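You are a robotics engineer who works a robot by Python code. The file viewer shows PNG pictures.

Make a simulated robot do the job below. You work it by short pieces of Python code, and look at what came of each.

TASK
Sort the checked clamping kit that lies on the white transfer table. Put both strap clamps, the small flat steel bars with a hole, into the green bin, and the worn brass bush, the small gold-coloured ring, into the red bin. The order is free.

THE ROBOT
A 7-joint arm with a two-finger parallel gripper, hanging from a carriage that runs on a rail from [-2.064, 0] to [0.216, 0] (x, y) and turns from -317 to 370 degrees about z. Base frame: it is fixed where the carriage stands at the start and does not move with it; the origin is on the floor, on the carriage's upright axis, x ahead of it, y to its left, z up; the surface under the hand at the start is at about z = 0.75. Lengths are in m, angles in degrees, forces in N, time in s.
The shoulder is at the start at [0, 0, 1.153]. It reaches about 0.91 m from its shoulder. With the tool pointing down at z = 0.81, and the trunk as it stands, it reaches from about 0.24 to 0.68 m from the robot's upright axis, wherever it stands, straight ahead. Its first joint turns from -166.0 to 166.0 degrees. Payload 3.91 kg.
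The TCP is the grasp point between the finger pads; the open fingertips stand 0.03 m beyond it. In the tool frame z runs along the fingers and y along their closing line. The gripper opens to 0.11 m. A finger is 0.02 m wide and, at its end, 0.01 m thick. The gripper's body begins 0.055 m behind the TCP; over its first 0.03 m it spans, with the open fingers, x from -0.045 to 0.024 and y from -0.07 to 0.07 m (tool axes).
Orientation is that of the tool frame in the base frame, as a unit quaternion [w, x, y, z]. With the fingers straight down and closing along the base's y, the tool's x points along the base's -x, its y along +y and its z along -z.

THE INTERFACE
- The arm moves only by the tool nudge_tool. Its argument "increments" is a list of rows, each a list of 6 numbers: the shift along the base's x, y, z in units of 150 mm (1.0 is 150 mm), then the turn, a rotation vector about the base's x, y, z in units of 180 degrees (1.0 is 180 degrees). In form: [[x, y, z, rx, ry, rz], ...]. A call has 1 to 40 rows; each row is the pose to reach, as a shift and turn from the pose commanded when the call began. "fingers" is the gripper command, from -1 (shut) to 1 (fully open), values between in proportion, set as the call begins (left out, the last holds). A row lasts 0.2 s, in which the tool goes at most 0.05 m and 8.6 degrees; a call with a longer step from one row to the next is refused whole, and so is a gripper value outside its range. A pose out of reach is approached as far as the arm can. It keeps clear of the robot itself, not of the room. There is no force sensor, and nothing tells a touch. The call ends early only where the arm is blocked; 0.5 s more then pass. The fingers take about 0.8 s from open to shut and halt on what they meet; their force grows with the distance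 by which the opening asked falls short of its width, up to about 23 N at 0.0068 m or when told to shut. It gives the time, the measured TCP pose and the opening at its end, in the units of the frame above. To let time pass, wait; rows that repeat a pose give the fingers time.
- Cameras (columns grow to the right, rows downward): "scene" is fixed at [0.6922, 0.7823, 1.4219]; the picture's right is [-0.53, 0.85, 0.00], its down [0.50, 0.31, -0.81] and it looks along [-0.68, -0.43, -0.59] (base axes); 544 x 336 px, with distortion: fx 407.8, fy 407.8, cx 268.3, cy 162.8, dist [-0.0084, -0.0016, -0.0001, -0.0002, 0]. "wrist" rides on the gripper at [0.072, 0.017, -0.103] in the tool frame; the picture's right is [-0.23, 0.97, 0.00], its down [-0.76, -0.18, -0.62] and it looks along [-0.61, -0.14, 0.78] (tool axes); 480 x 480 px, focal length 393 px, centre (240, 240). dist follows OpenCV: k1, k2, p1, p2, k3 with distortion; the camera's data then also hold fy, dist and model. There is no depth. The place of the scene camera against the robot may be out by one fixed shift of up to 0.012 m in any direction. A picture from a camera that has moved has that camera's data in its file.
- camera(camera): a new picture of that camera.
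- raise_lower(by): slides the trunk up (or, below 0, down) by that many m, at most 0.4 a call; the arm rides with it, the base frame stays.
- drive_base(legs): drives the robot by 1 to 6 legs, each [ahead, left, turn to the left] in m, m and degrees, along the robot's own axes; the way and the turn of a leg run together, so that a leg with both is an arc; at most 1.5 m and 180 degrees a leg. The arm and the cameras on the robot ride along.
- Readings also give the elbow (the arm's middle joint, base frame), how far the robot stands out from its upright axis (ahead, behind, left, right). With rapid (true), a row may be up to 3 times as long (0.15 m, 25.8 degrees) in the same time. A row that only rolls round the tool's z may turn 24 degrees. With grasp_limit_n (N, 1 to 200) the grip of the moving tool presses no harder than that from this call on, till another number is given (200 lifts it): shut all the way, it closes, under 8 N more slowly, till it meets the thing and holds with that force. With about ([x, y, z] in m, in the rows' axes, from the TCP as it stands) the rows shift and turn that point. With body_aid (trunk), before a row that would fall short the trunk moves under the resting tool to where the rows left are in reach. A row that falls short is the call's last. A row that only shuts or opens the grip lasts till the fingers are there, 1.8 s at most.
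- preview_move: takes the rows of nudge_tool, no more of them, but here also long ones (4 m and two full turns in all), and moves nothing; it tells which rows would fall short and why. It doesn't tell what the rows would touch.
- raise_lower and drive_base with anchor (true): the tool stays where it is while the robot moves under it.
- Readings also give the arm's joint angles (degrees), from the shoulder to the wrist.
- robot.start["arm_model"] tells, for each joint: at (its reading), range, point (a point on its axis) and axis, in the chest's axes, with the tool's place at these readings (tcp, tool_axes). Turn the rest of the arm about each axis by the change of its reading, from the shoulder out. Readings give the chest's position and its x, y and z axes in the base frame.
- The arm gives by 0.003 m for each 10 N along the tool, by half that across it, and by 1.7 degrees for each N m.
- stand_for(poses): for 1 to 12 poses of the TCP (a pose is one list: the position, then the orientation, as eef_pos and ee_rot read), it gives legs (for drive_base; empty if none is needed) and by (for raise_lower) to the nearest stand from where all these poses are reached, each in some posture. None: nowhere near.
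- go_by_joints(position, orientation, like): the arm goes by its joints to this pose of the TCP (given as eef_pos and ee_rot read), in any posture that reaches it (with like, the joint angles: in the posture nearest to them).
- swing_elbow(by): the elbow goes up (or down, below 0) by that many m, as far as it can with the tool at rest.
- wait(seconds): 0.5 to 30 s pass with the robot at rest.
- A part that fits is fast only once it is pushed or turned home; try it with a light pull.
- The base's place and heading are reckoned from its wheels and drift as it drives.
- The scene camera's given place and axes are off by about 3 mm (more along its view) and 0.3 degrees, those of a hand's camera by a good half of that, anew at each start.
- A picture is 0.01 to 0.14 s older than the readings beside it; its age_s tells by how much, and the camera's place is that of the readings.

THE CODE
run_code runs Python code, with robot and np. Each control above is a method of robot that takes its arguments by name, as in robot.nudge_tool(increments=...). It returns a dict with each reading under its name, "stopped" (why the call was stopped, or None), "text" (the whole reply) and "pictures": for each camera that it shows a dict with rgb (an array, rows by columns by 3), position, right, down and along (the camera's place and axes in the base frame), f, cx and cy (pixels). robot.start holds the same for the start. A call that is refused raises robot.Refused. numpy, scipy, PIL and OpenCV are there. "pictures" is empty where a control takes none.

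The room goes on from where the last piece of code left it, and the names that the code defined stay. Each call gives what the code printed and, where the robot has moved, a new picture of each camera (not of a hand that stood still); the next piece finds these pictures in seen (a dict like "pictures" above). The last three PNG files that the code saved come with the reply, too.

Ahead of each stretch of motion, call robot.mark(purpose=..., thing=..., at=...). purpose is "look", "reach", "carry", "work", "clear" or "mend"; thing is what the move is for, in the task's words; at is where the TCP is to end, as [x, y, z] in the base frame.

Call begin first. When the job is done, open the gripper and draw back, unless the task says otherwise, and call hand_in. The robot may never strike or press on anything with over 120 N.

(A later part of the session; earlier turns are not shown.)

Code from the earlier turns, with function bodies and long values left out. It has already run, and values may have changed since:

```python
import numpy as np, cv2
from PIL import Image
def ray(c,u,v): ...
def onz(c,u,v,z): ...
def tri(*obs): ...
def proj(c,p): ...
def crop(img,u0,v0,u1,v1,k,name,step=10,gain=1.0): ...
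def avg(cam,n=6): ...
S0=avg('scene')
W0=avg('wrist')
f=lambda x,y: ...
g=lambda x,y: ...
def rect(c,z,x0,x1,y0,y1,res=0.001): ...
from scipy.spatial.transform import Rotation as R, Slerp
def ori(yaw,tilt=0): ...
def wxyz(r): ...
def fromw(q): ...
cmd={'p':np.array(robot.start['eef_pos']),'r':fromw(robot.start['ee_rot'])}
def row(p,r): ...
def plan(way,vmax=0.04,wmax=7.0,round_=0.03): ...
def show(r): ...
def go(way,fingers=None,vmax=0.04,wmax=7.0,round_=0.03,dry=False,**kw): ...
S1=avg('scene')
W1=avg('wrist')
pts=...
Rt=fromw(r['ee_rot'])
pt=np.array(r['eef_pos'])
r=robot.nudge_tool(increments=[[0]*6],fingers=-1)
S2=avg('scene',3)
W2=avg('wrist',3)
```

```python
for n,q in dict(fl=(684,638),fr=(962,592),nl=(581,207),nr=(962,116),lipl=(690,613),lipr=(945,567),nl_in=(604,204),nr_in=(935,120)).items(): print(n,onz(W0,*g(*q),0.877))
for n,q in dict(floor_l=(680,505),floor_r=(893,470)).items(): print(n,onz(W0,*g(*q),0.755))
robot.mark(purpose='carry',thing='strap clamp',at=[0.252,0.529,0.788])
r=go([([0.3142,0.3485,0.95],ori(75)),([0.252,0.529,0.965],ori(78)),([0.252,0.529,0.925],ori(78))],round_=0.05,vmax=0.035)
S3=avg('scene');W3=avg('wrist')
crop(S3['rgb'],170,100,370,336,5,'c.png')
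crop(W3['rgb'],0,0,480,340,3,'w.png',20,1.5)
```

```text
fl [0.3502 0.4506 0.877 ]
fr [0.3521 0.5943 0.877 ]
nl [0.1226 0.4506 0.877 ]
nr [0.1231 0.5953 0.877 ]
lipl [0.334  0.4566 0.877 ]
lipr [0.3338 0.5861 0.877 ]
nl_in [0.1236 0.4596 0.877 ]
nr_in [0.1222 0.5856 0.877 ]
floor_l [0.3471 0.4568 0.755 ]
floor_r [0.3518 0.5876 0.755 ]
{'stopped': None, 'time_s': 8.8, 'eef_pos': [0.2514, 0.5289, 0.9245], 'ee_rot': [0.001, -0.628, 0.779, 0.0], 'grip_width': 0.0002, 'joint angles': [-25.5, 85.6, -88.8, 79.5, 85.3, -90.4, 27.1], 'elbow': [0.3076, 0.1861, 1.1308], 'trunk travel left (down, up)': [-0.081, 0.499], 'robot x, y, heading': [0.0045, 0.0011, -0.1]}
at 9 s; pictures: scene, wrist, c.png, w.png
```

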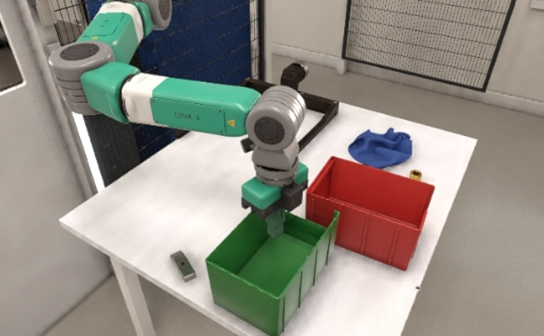

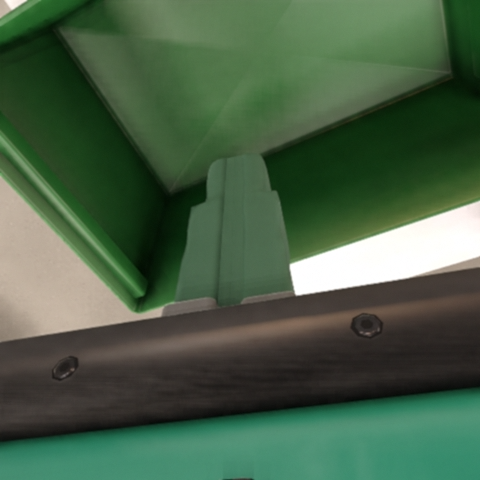

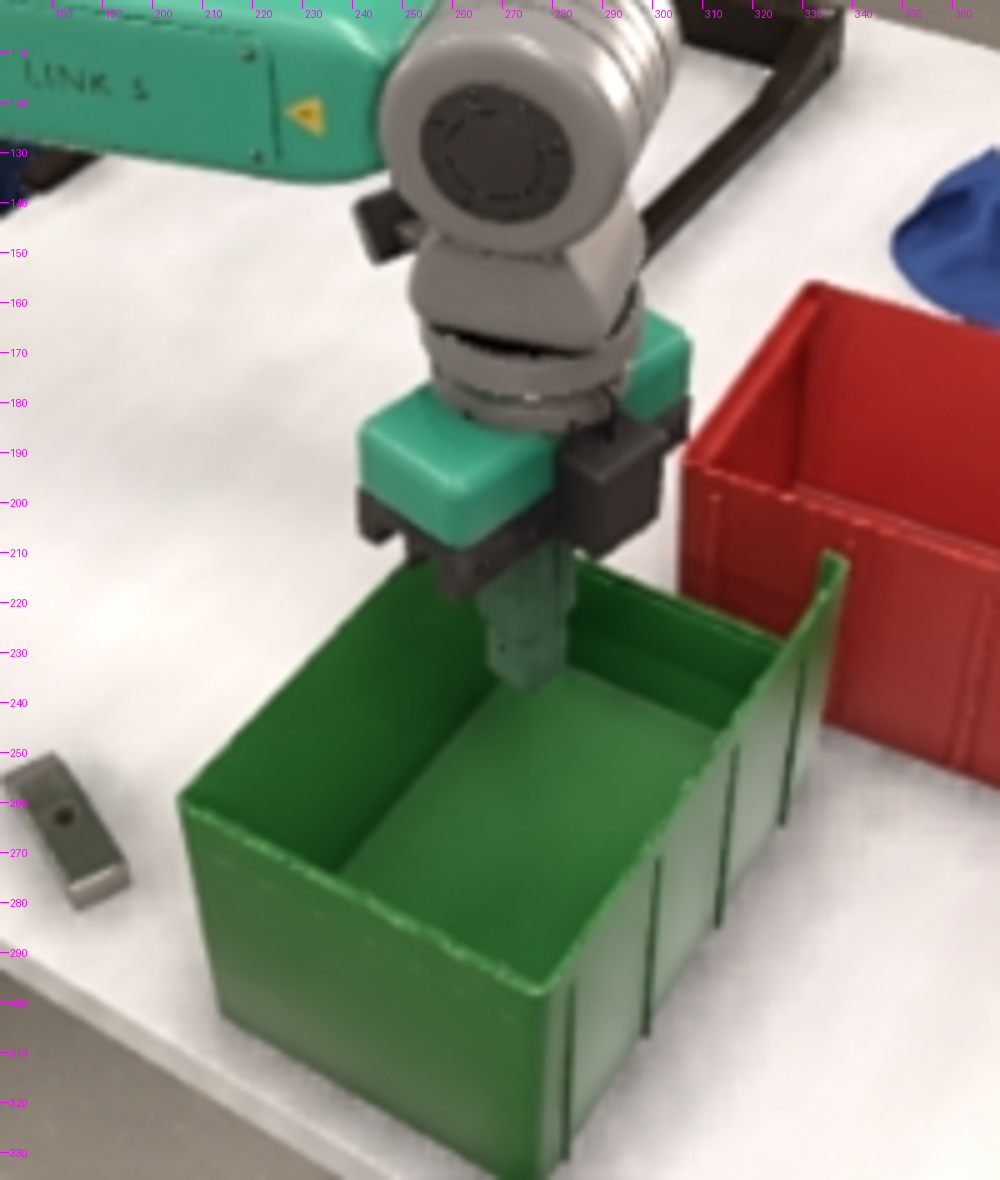

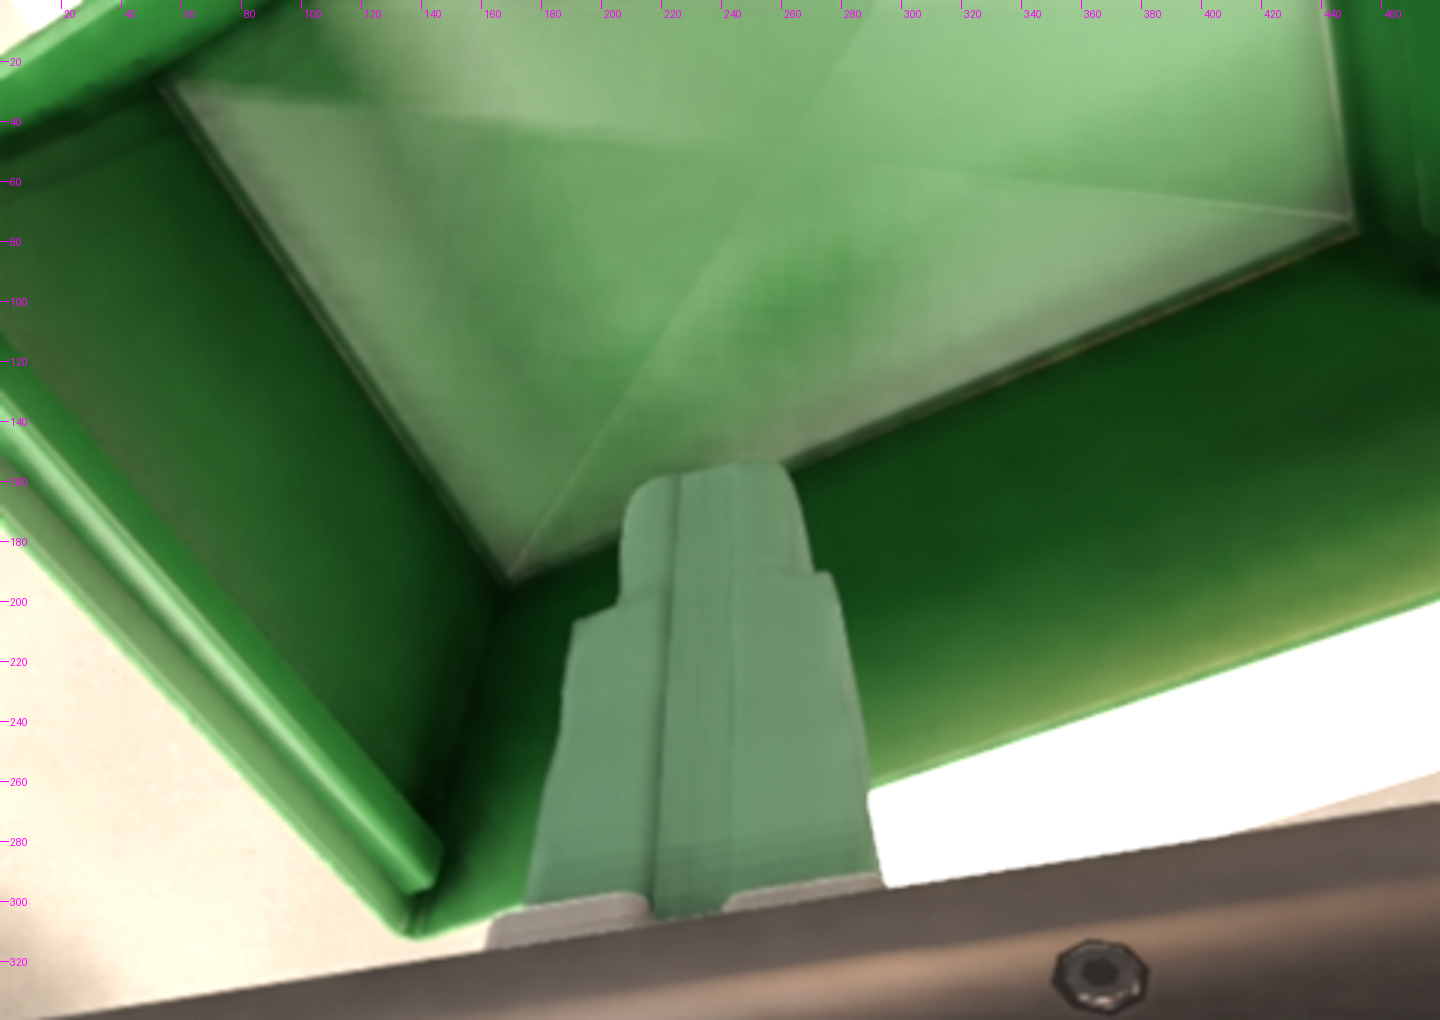

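```python
crop(W2['rgb'],110,20,370,320,4,'w.png',20,1.3)
a=crop(S0['rgb'],155,235,215,290,12,None);b=crop(S2['rgb'],155,235,215,290,12,None);c=crop(S3['rgb'],155,235,215,290,12,None)
im=Image.new('RGB',(1440,1320));im.paste(a,(0,0));im.paste(b,(720,0));im.paste(c,(0,660));im.save('c.png')
print('hole',tri((W1,249.5,112),(W2,240,191.5)),tri((W0,198.3,202.3),(W2,240,191.5)))
print('floor',tri((W0,*g(680,505)),(W3,55,29)),tri((W0,*g(893,470)),(W3,170,194)))
print('rim',tri((W0,*g(962,592)),(W3,136,312)))
print(robot.camera(camera='wrist')['text'])
```

```text
hole (array([0.3161, 0.3499, 0.7624]), [0.0008, 0.0008]) (array([0.3157, 0.3477, 0.7654]), [0.0, 0.0])
floor (array([0.3467, 0.4576, 0.7559]), [0.0008, 0.0008]) (array([0.3367, 0.5829, 0.7766]), [0.0007, 0.0007])
rim (array([0.3494, 0.5936, 0.8792]), [0.0006, 0.0006])
taken
at 9 s; pictures: w.png, c.png
```

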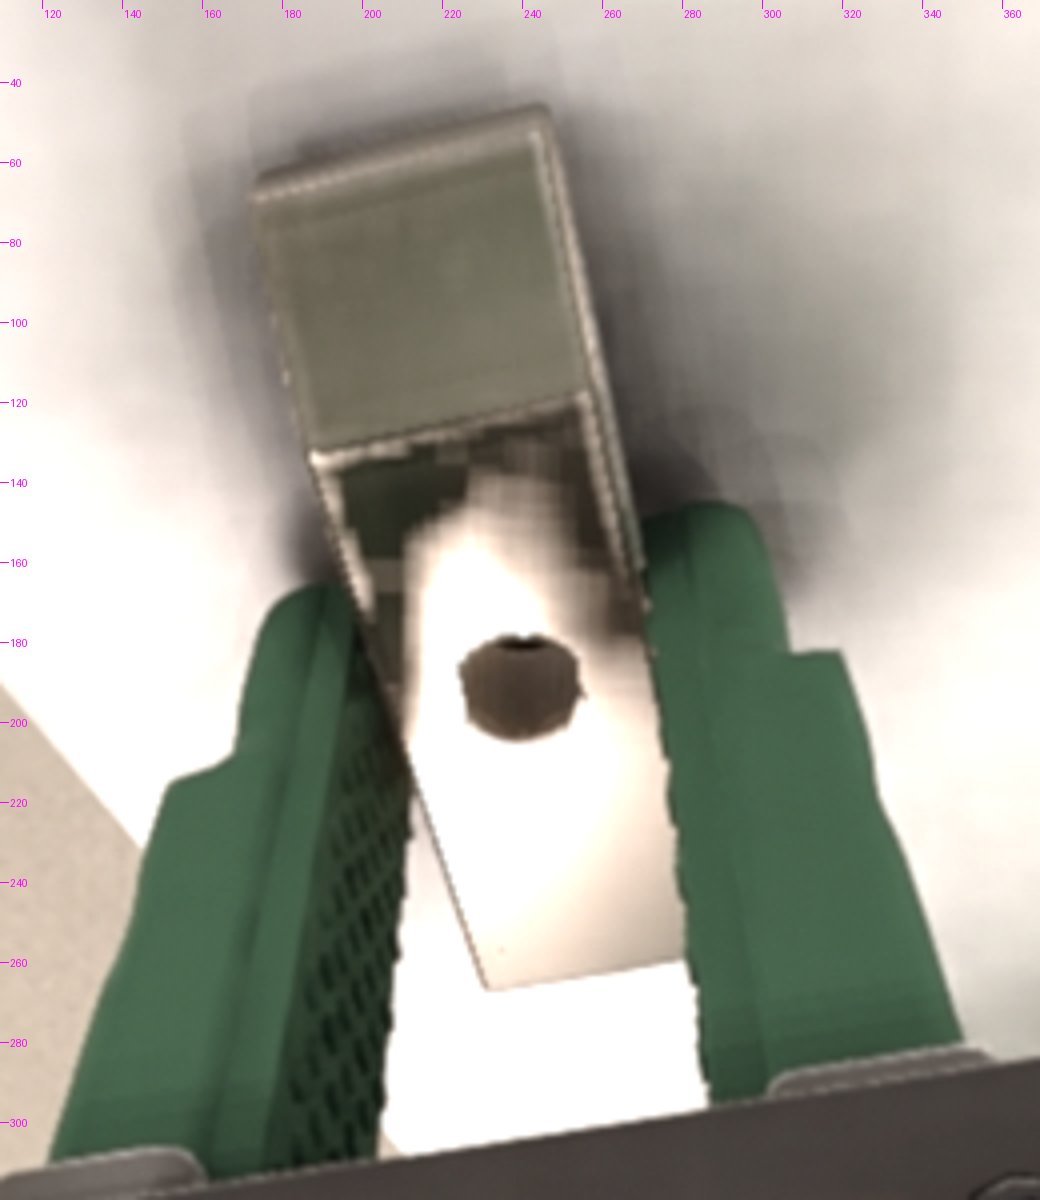

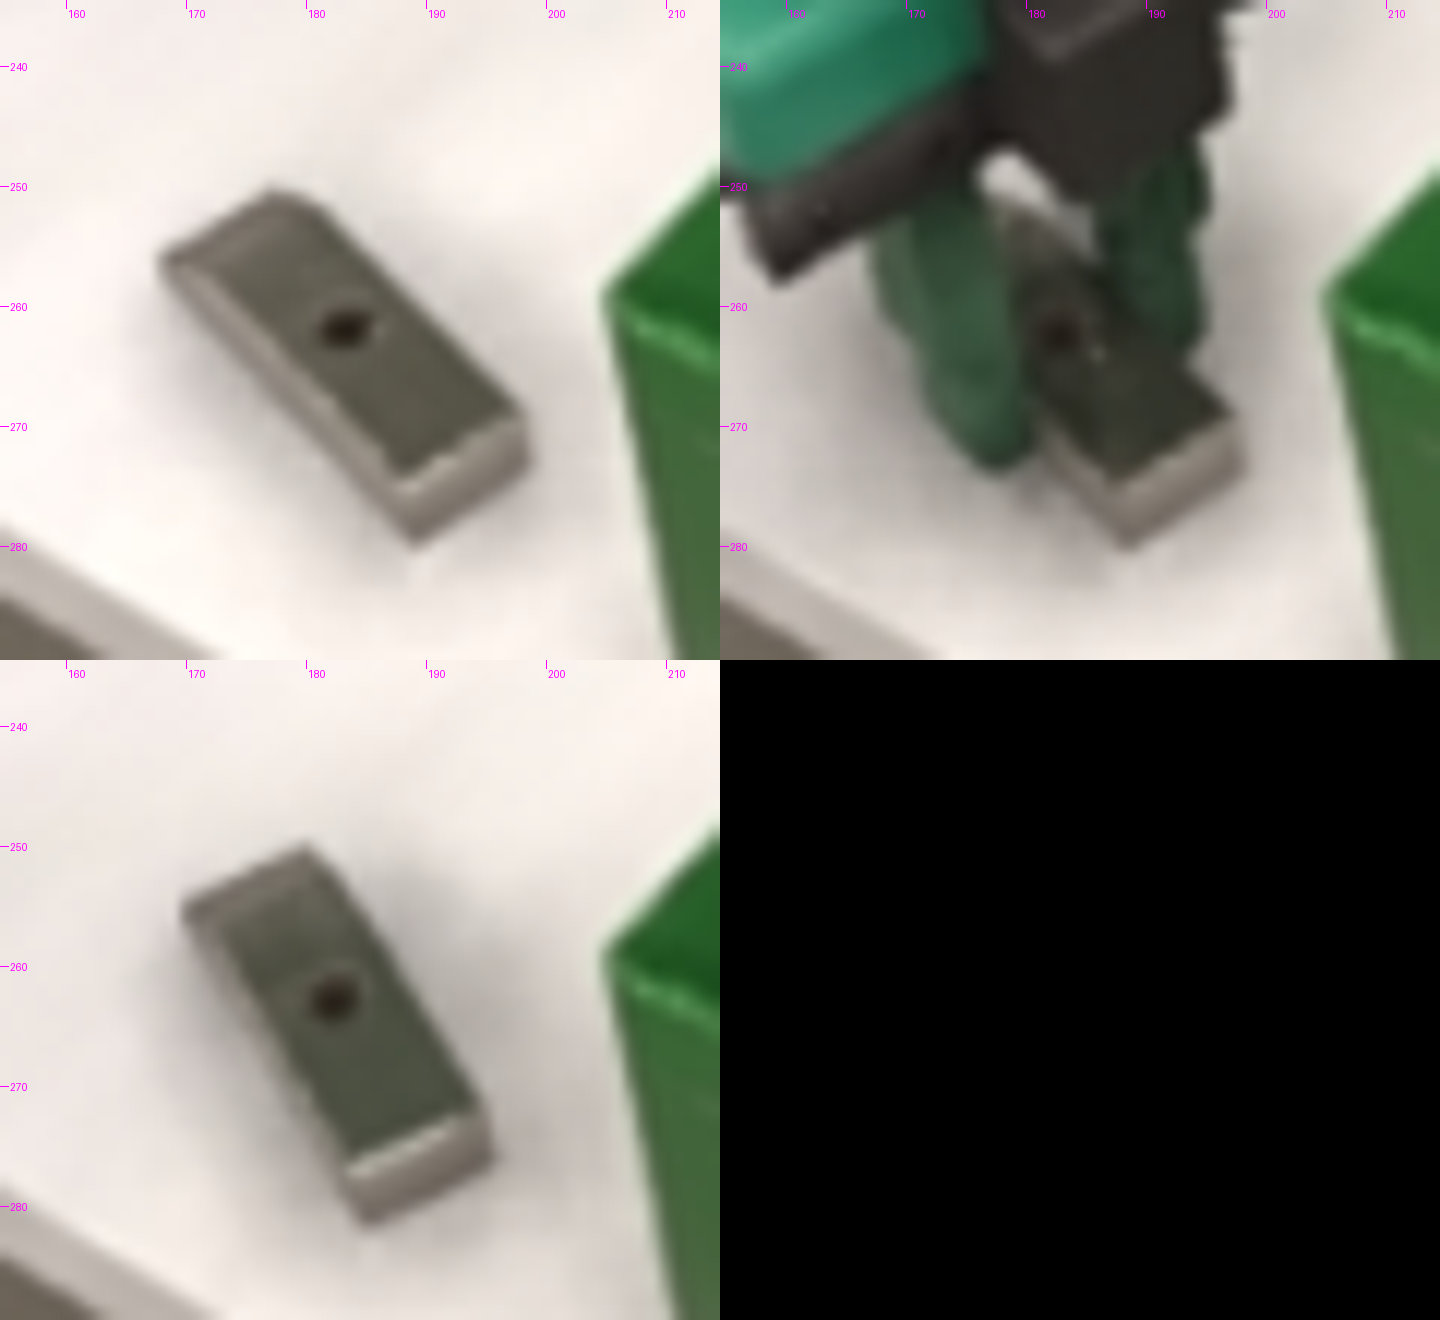

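```python
zt=0.763
h0=onz(S0,183.2,262,zt);h3=onz(S3,182.4,262.9,zt)
c3=[onz(S3,u,v,zt) for u,v in [(194.8,272),(183.3,277)]]
print(h0,h3,c3)
ax=(c3[0]+c3[1])/2-h3; yawA=np.degrees(np.arctan2(ax[1],ax[0])); print(yawA)
pA=np.array([0.316,0.3495,0])+(h3-h0); print(pA)
robot.mark(purpose='mend',thing='strap clamp',at=[float(pA[0]),float(pA[1]),0.781])
r=go([([0.275,0.47,0.95],ori(74)),([pA[0],pA[1],0.93],ori(yawA)),([pA[0],pA[1],0.83],ori(yawA))],fingers=0.0,round_=0.04,vmax=0.035)
S4=avg('scene');W4=avg('wrist')
crop(W4['rgb'],120,0,400,280,4,'w.png',20)
```

```text
[0.3171 0.3418 0.763 ] [0.3198 0.342  0.763 ] [array([0.324 , 0.3785, 0.763 ]), array([0.3455, 0.3672, 0.763 ])]
64.06485701501074
[0.3186 0.3497 0.    ]
{'stopped': None, 'time_s': 11.3, 'eef_pos': [0.3187, 0.3504, 0.8291], 'ee_rot': [0.0, -0.529, 0.849, 0.0], 'grip_width': 0.0546, 'joint angles': [4.8, 78.3, -99.2, 104.2, 76.4, -84.1, 37.2], 'elbow': [0.3479, 0.0087, 1.077], 'trunk travel left (down, up)': [-0.081, 0.499], 'robot x, y, heading': [0.0045, 0.0011, -0.1]}
at 11 s; pictures: scene, wrist, w.png
```

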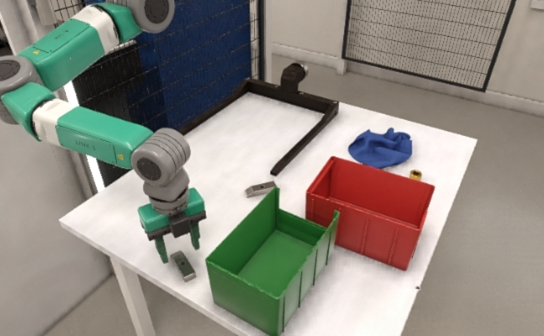

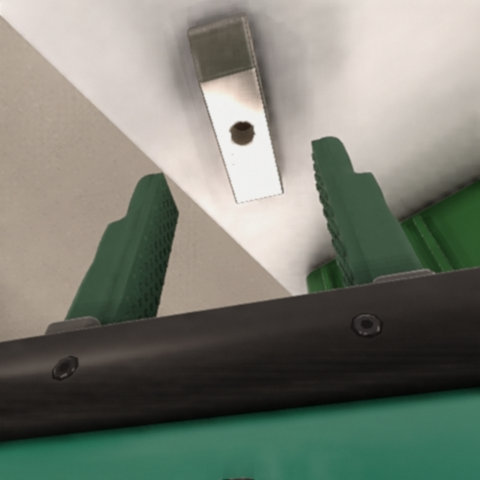

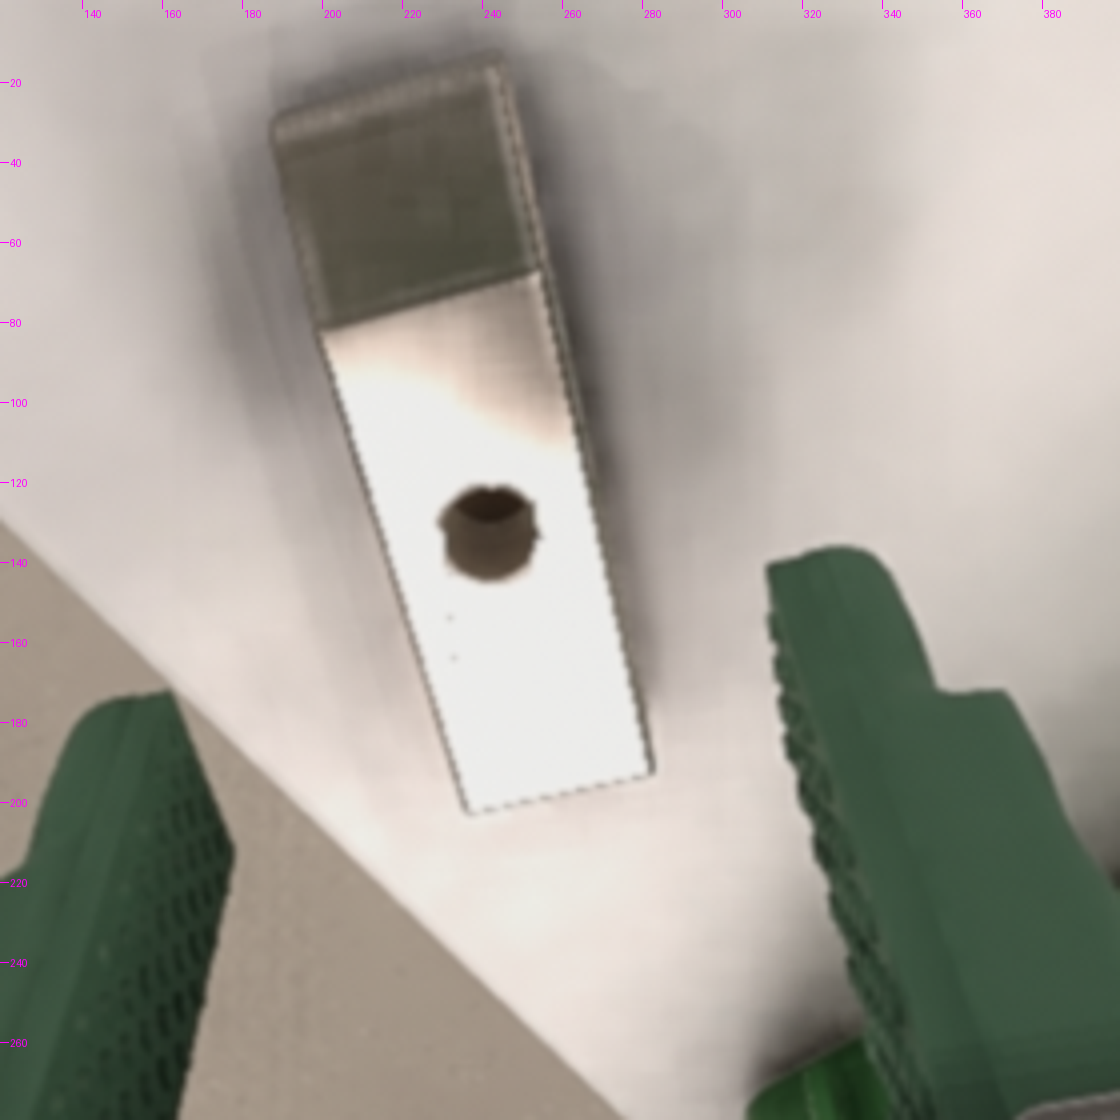

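```python
def thick(W,top,bot,zt):
    P=onz(W,*top,zt); best=min(np.arange(0.74,0.764,0.0002),key=lambda z:np.linalg.norm(onz(W,*bot,z)[:2]-P[:2])); return zt-best
print('thick',thick(W4,(242,145),(242,130),0.764),thick(W1,(249.5,123),(249.5,111),0.764),thick(W2,(239,205),(240,182),0.764))
q=[onz(W4,u,v,0.764) for u,v in [(254.7,67),(283,193),(236.3,203),(199.3,82.7),(242,133)]]
print(np.array(q))
d=(q[1]+q[2]-q[0]-q[3])/2; print('yaw',np.degrees(np.arctan2(d[1],d[0])),'len',np.linalg.norm(d),'w',np.linalg.norm(q[1]-q[2]),np.linalg.norm(q[0]-q[3]))
print('nose',onz(W4,245,13.5,0.751),onz(W4,187,29,0.751))
for a,b in [((263.5,54.5),(257.5,117)),((215.3,66),(186.5,133)),((241.3,176.5),(231,267)),((255.5,7.5),(246.5,45)),((206,18.5),(172.5,64))]: print(tri((W1,*a),(W2,*b)))
```

```text
thick 0.017400000000000748 0.017400000000000748 0.017000000000000792
[[0.2972 0.3307 0.764 ]
 [0.3232 0.3877 0.764 ]
 [0.3454 0.3773 0.764 ]
 [0.3191 0.3209 0.764 ]
 [0.3192 0.3496 0.764 ]]
yaw 65.21328780972824 len 0.062418515669302586 w 0.02451378136280081 0.02405775493419163
nose [0.2893 0.3148 0.751 ] [0.3117 0.3038 0.751 ]
(array([0.2979, 0.3283, 0.7605]), [0.0008, 0.0008])
(array([0.3205, 0.3212, 0.764 ]), [0.001, 0.001])
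(array([0.3376, 0.382 , 0.762 ]), [0.001, 0.001])
(array([0.2933, 0.3121, 0.7363]), [0.0006, 0.0006])
(array([0.3156, 0.3028, 0.7528]), [0.0008, 0.0008])
at 11 s; pictures: none, as the robot has not moved
```

```python
yaw=65.2;u=np.array([np.cos(np.radians(yaw)),np.sin(np.radians(yaw)),0]);n=np.array([-u[1],u[0],0])
pA=np.array([0.3192,0.3496,0.7795])+0.002*u+0.001*n
r=go([(pA,ori(yaw))],vmax=0.018)
r=robot.nudge_tool(increments=[[0]*6],fingers=-1); show(r)
W5=avg('wrist',3)
crop(W5['rgb'],110,20,370,320,4,'w.png',20,1.3)
```

```text
{'stopped': None, 'time_s': 12.7, 'eef_pos': [0.321, 0.3516, 0.781], 'ee_rot': [-0.001, -0.539, 0.842, -0.001], 'grip_width': 0.0546, 'joint angles': [4.0, 74.1, -102.8, 100.3, 72.0, -81.0, 34.4], 'elbow': [0.341, 0.0108, 1.0531], 'trunk travel left (down, up)': [-0.081, 0.499], 'robot x, y, heading': [0.0045, 0.0011, -0.1]}
{'stopped': None, 'time_s': 13.5, 'eef_pos': [0.321, 0.3516, 0.7811], 'ee_rot': [0.0, -0.539, 0.842, 0.001], 'grip_width': 0.0245, 'joint angles': [3.9, 74.1, -103.1, 100.1, 72.0, -80.4, 34.3], 'elbow': [0.3401, 0.0159, 1.0541], 'trunk travel left (down, up)': [-0.081, 0.499], 'robot x, y, heading': [0.0045, 0.0011, -0.1]}
at 14 s; pictures: scene, wrist, w.png
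```

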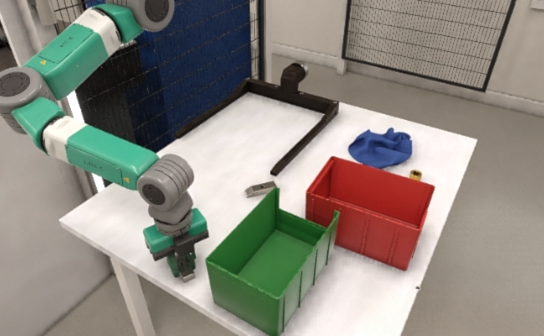

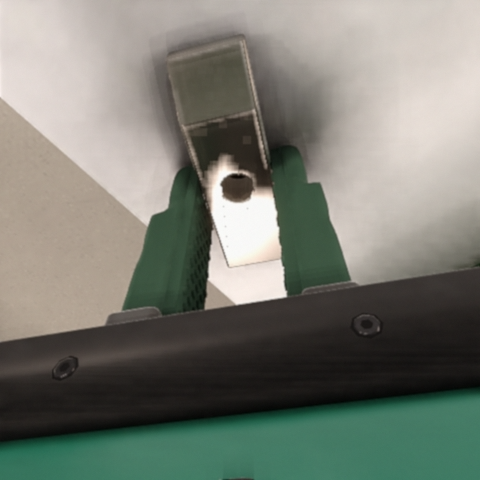

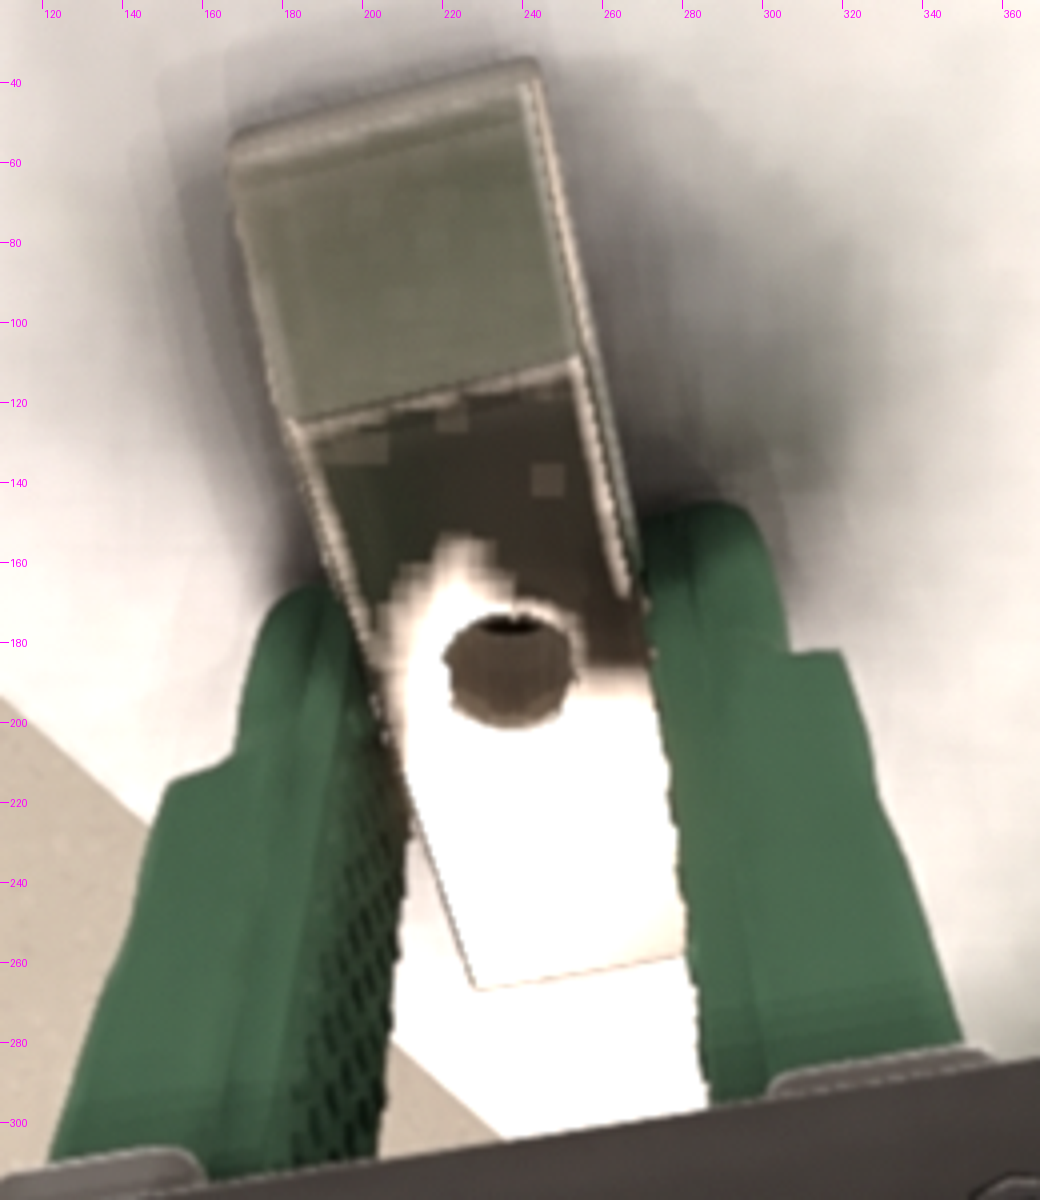

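```python
robot.mark(purpose='carry',thing='strap clamp',at=[0.252,0.529,0.787])
r=go([(pA+[0,0,0.025],ori(yaw))],vmax=0.008)
W6=robot.camera(camera='wrist')['pictures']['wrist']
W7=avg('wrist',4)
im=Image.new('RGB',(1620,900))
for i,w in enumerate((W5,W6,W7)): im.paste(crop(w['rgb'],140,20,320,320,3,None,20,1.2),(540*i,0))
im.save('w.png')
```

```text
{'stopped': None, 'time_s': 15.0, 'eef_pos': [0.3197, 0.3505, 0.8048], 'ee_rot': [0.0, -0.539, 0.842, 0.001], 'grip_width': 0.0245, 'joint angles': [4.3, 75.6, -101.0, 101.9, 73.7, -82.6, 34.8], 'elbow': [0.3438, 0.0105, 1.0664], 'trunk travel left (down, up)': [-0.081, 0.499], 'robot x, y, heading': [0.0045, 0.0011, -0.1]}
at 15 s; pictures: scene, wrist, w.png
```

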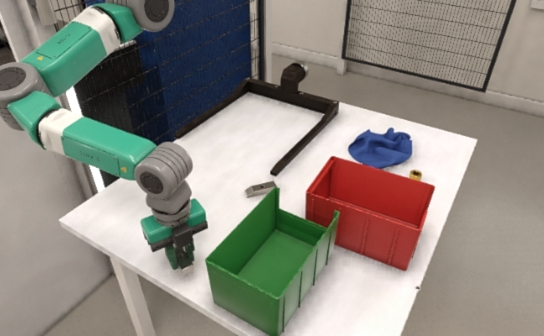

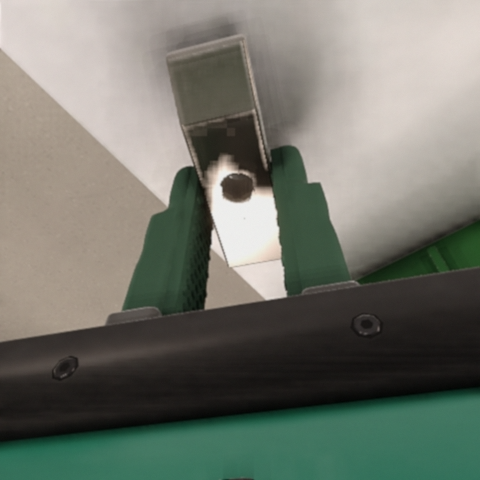

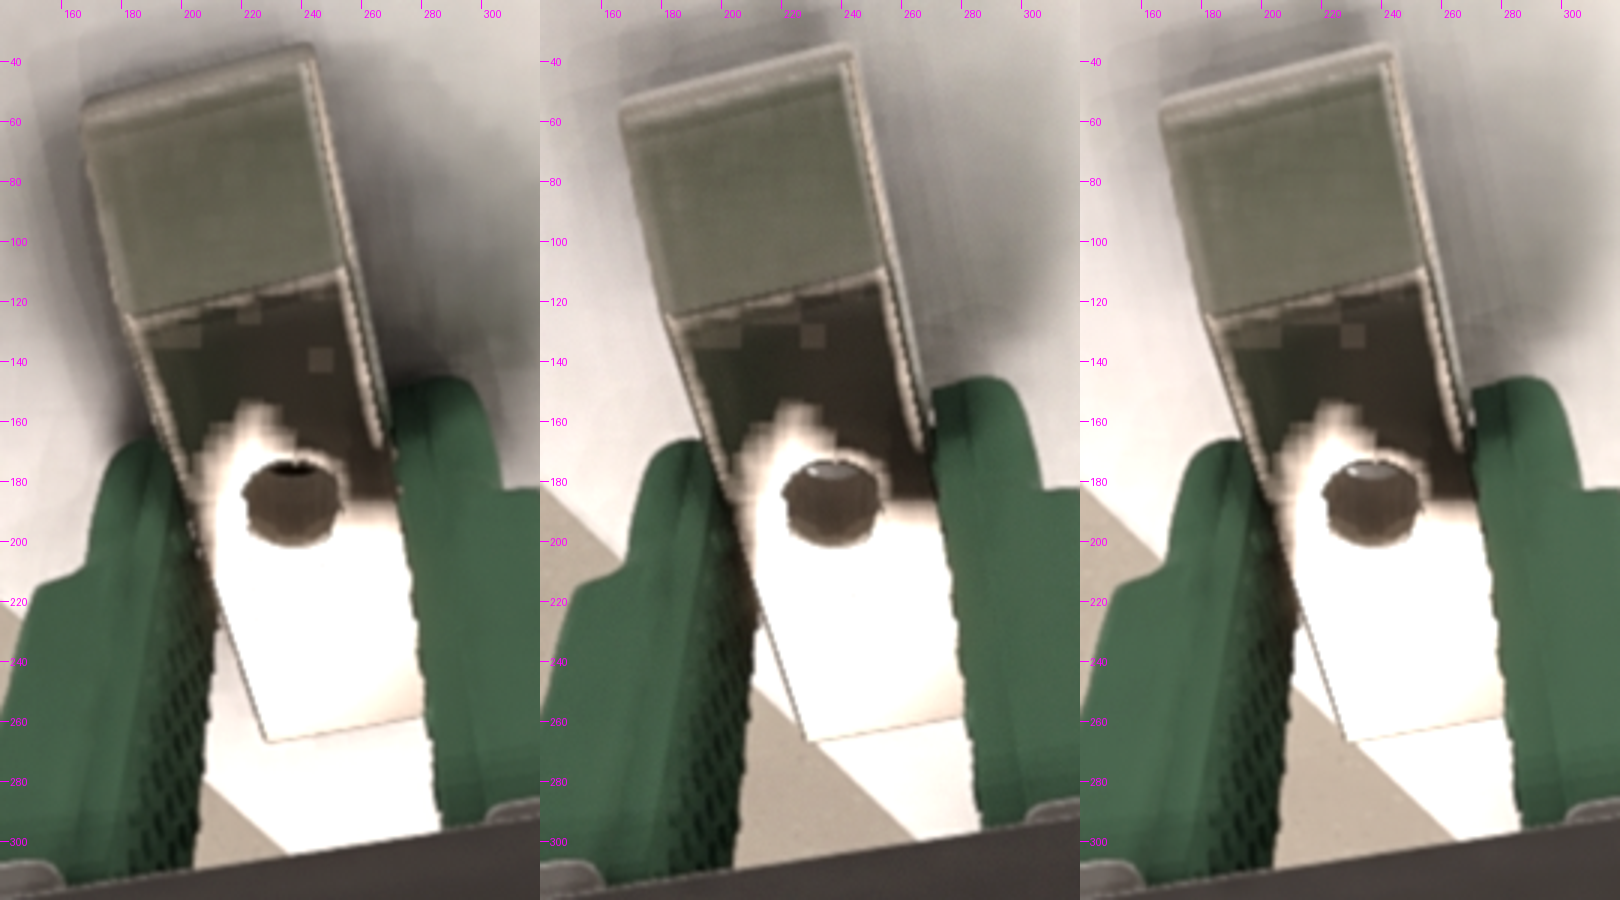

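```python
def plan(way,vmax=0.04,wmax=7.0,round_=0.03,ramp=3):
    P=[cmd['p']]+[np.array(w[0],float) for w in way]; Q=[cmd['r']]+[w[1] for w in way]
    L=[max(np.linalg.norm(P[i+1]-P[i])/vmax,np.degrees((Q[i+1]*Q[i].inv()).magnitude())/wmax,1e-3) for i in range(len(way))]
    T=np.r_[0,np.cumsum(L)]; sl=Slerp(T,R.concatenate(Q)); P=np.array(P)
    lin=lambda t:np.array([np.interp(t,T,P[:,k]) for k in range(3)])
    def pos(t):
        for i in range(1,len(T)-1):
            h=min(round_/vmax,L[i-1]/2,L[i]/2)
            if abs(t-T[i])<h:
                u=(t-T[i]+h)/(2*h); return (1-u)**2*lin(T[i]-h)+2*u*(1-u)*P[i]+u*u*lin(T[i]+h)
        return lin(t)
    for n in range(2,60):
        k=np.arange(n); v=np.minimum(1,np.minimum((k+.6)/ramp,(n-k-.4)/ramp))
        if v.sum()>=T[-1]: break
    t=np.cumsum(v)/v.sum()*T[-1]
    return [(pos(x),sl(min(x,T[-1]))) for x in t]
r=go([([pA[0],pA[1],0.945],ori(67)),([0.252,0.529,0.95],ori(78)),([0.252,0.529,0.92],ori(78))],round_=0.045,vmax=0.022)
S8=avg('scene');W8=avg('wrist')
Rt=fromw(r['ee_rot']);pt=np.array(r['eef_pos'])
off=np.array([0.002,-0.007,0])
print('cam',proj(S8,W8['position']+off),[proj(S8,W8['position']+off+d) for d in ([0,0,-0.012],[0,-0.012,0],[0.012,0,0])])
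crop(S8['rgb'],220,120,320,260,8,'c.png',10,1.3)
print('floor',onz(W3,55,29,0.755),onz(W3,170,194,0.755),onz(W3,452,77,0.755))
```

```text
{'stopped': None, 'time_s': 19.4, 'eef_pos': [0.2516, 0.5287, 0.9203], 'ee_rot': [0.002, -0.627, 0.779, 0.0], 'grip_width': 0.0245, 'joint angles': [-25.5, 84.8, -89.2, 79.3, 84.5, -89.8, 27.2], 'elbow': [0.3039, 0.1851, 1.1315], 'trunk travel left (down, up)': [-0.081, 0.499], 'robot x, y, heading': [0.0045, 0.0011, -0.1]}
cam [250.9476 152.6166] [array([251.1229, 158.3146]), array([245.1674, 150.4978]), array([246.972 , 156.0668])]
floor [0.3473 0.4583 0.755 ] [0.346  0.5926 0.755 ] [0.1264 0.5944 0.755 ]
at 19 s; pictures: scene, wrist, c.png
```

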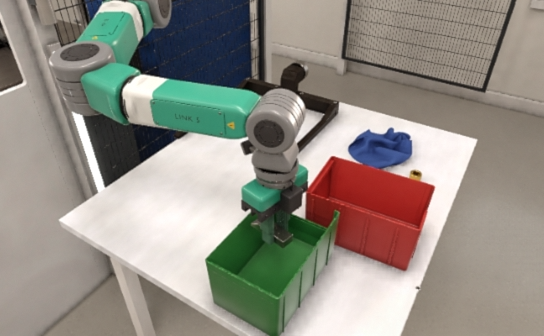

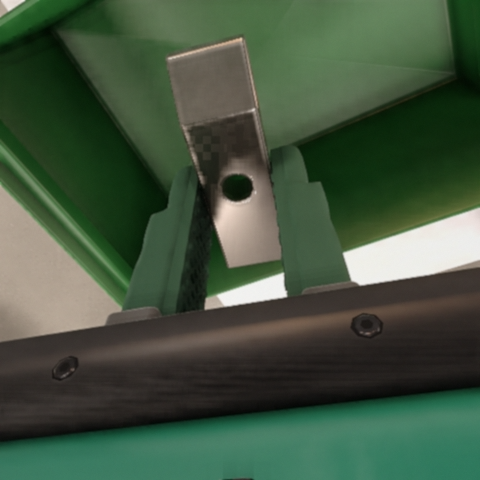

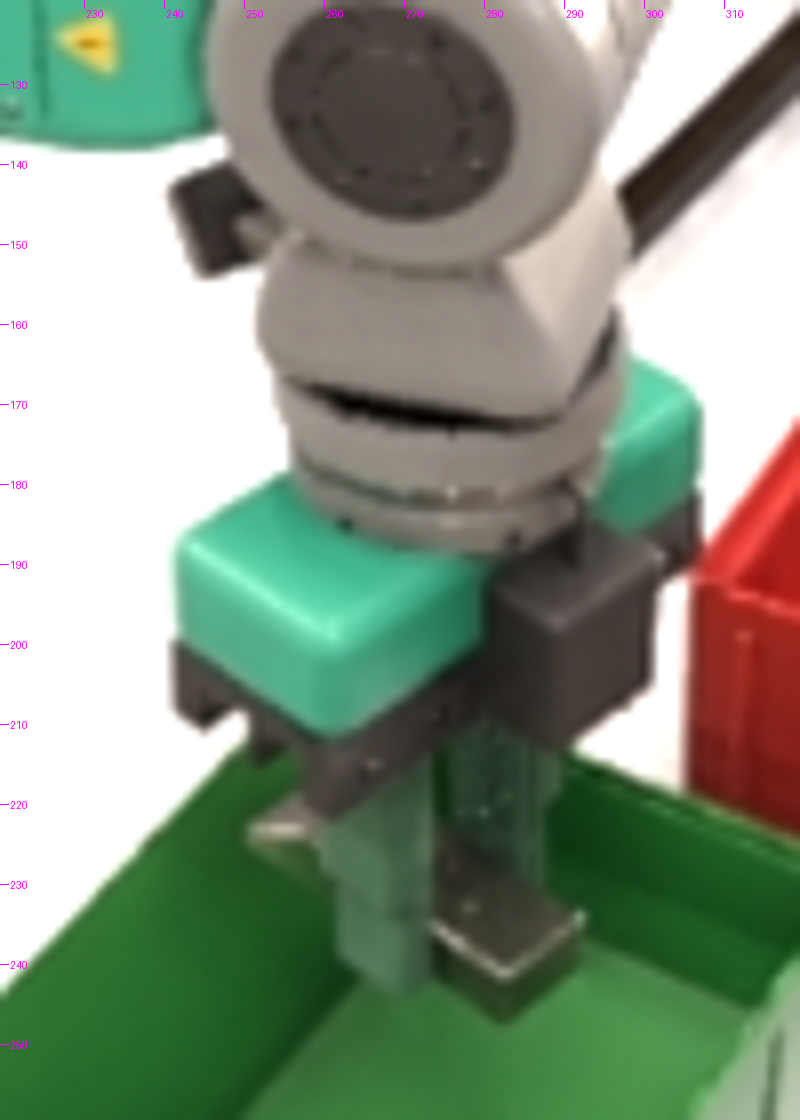

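```python
r=go([([0.250,0.531,0.7855],ori(78))],vmax=0.022)
S9=avg('scene',3);W9=avg('wrist',3)
crop(S9['rgb'],190,140,350,336,5,'c.png',10,1.3)
crop(W9['rgb'],0,0,480,340,3,'w.png',20,1.8)
```

```text
{'stopped': None, 'time_s': 21.5, 'eef_pos': [0.25, 0.5308, 0.7848], 'ee_rot': [0.001, -0.631, 0.776, 0.0], 'grip_width': 0.0245, 'joint angles': [-28.1, 74.5, -96.2, 71.8, 76.9, -79.6, 23.8], 'elbow': [0.2836, 0.1955, 1.0626], 'trunk travel left (down, up)': [-0.081, 0.499], 'robot x, y, heading': [0.0045, 0.0011, -0.1]}
at 22 s; pictures: scene, wrist, c.png, w.png
```

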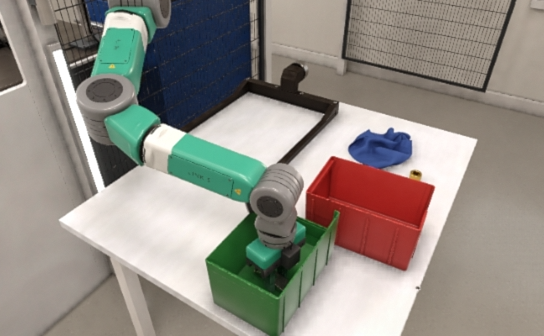

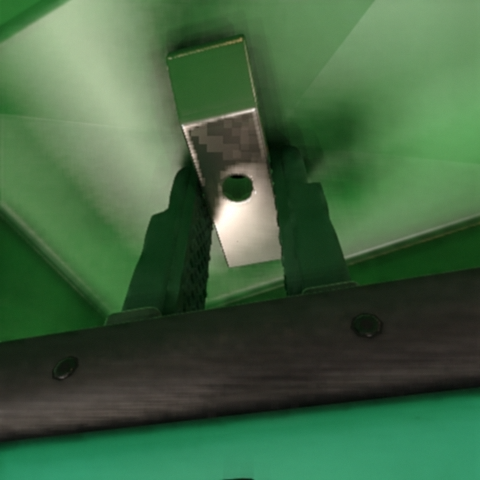

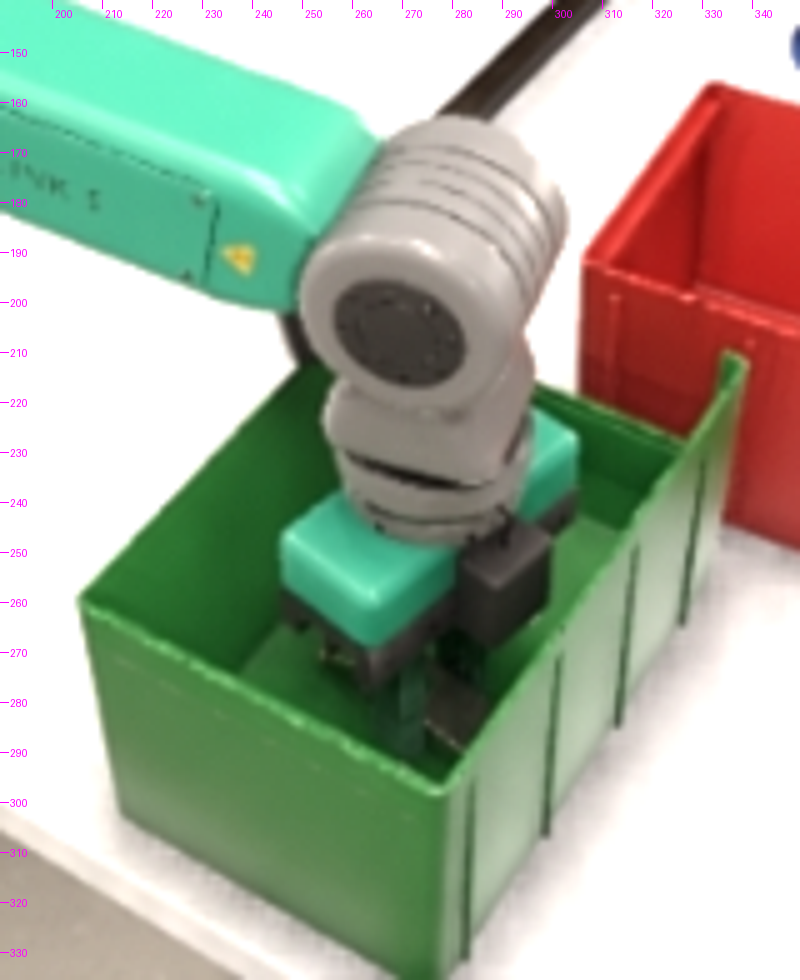

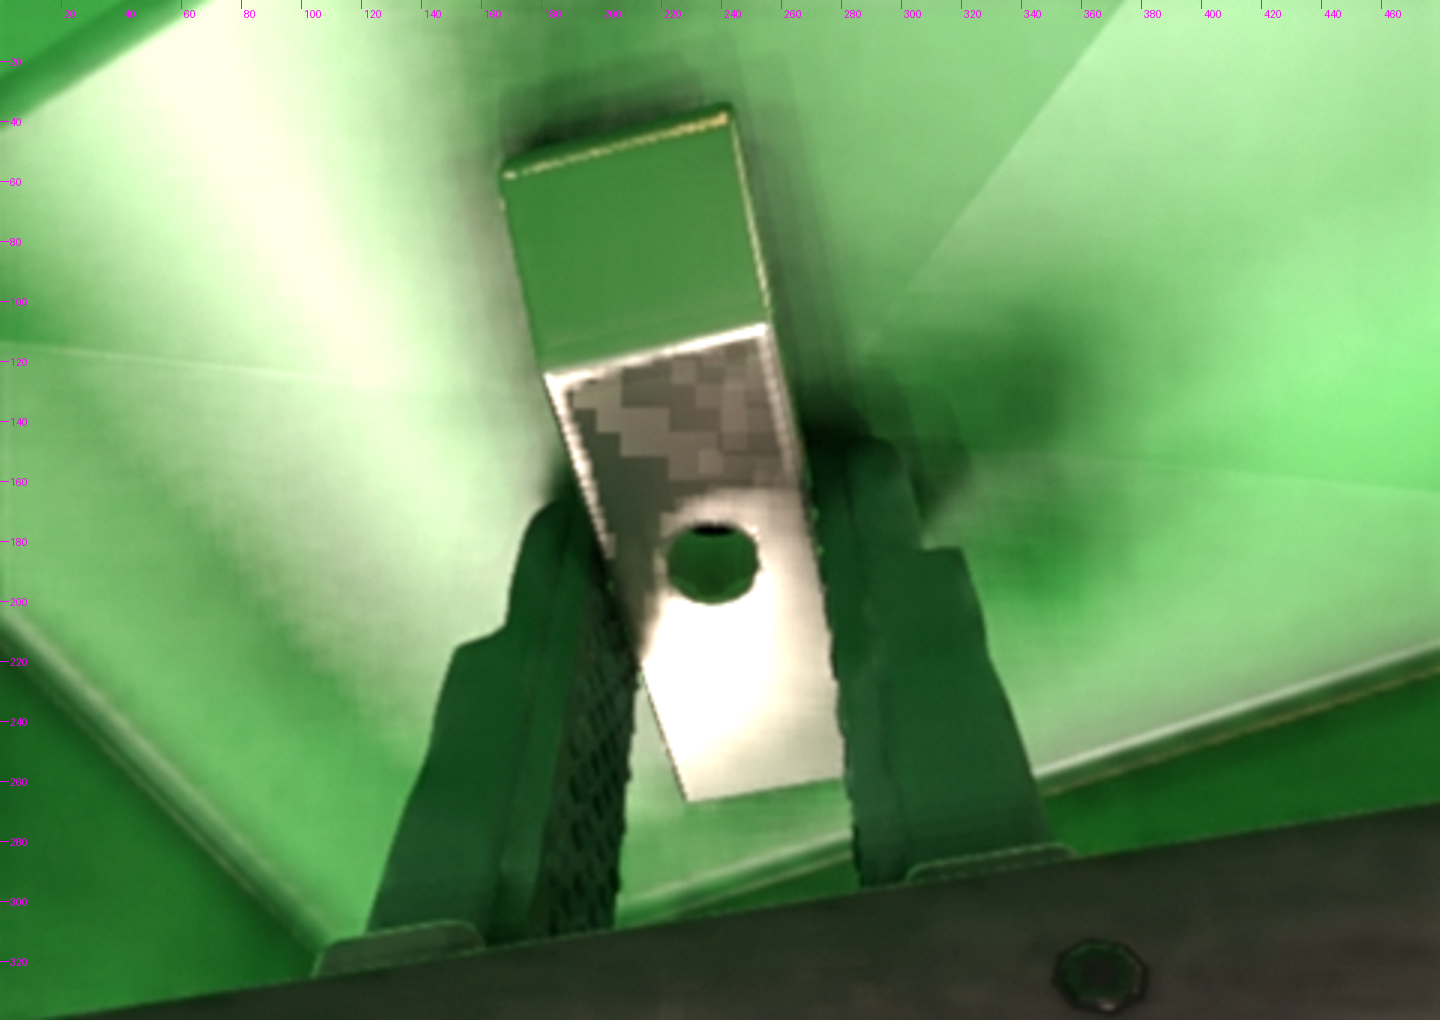

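```python
robot.mark(purpose='clear',thing='strap clamp',at=[0.25,0.531,0.93])
r=robot.nudge_tool(increments=[[0]*6],fingers=-0.1); show(r)
robot.mark(purpose='reach',thing='second strap clamp',at=[0.027,0.355,0.781])
r=go([([0.25,0.531,0.95],ori(78)),([0.028,0.354,0.95],ori(138)),([0.028,0.354,0.835],ori(144))],round_=0.045,vmax=0.04)
S10=avg('scene');W10=avg('wrist')
crop(W10['rgb'],120,0,400,280,4,'w.png',20)
```

```text
{'stopped': None, 'time_s': 22.1, 'eef_pos': [0.2502, 0.5308, 0.7852], 'ee_rot': [0.001, -0.631, 0.776, 0.0], 'grip_width': 0.0494, 'joint angles': [-28.0, 74.5, -96.1, 71.9, 76.9, -79.6, 23.8], 'elbow': [0.2847, 0.195, 1.0619], 'trunk travel left (down, up)': [-0.081, 0.499], 'robot x, y, heading': [0.0045, 0.0011, -0.1]}
{'stopped': None, 'time_s': 26.3, 'eef_pos': [0.0284, 0.352, 0.8331], 'ee_rot': [0.001, 0.951, -0.31, 0.001], 'grip_width': 0.0494, 'joint angles': [-21.0, 79.1, -105.6, 127.9, 71.9, -84.8, 7.3], 'elbow': [0.3132, 0.1564, 1.0848], 'trunk travel left (down, up)': [-0.081, 0.499], 'robot x, y, heading': [0.0045, 0.0011, -0.1]}
at 26 s; pictures: scene, wrist, w.png
```

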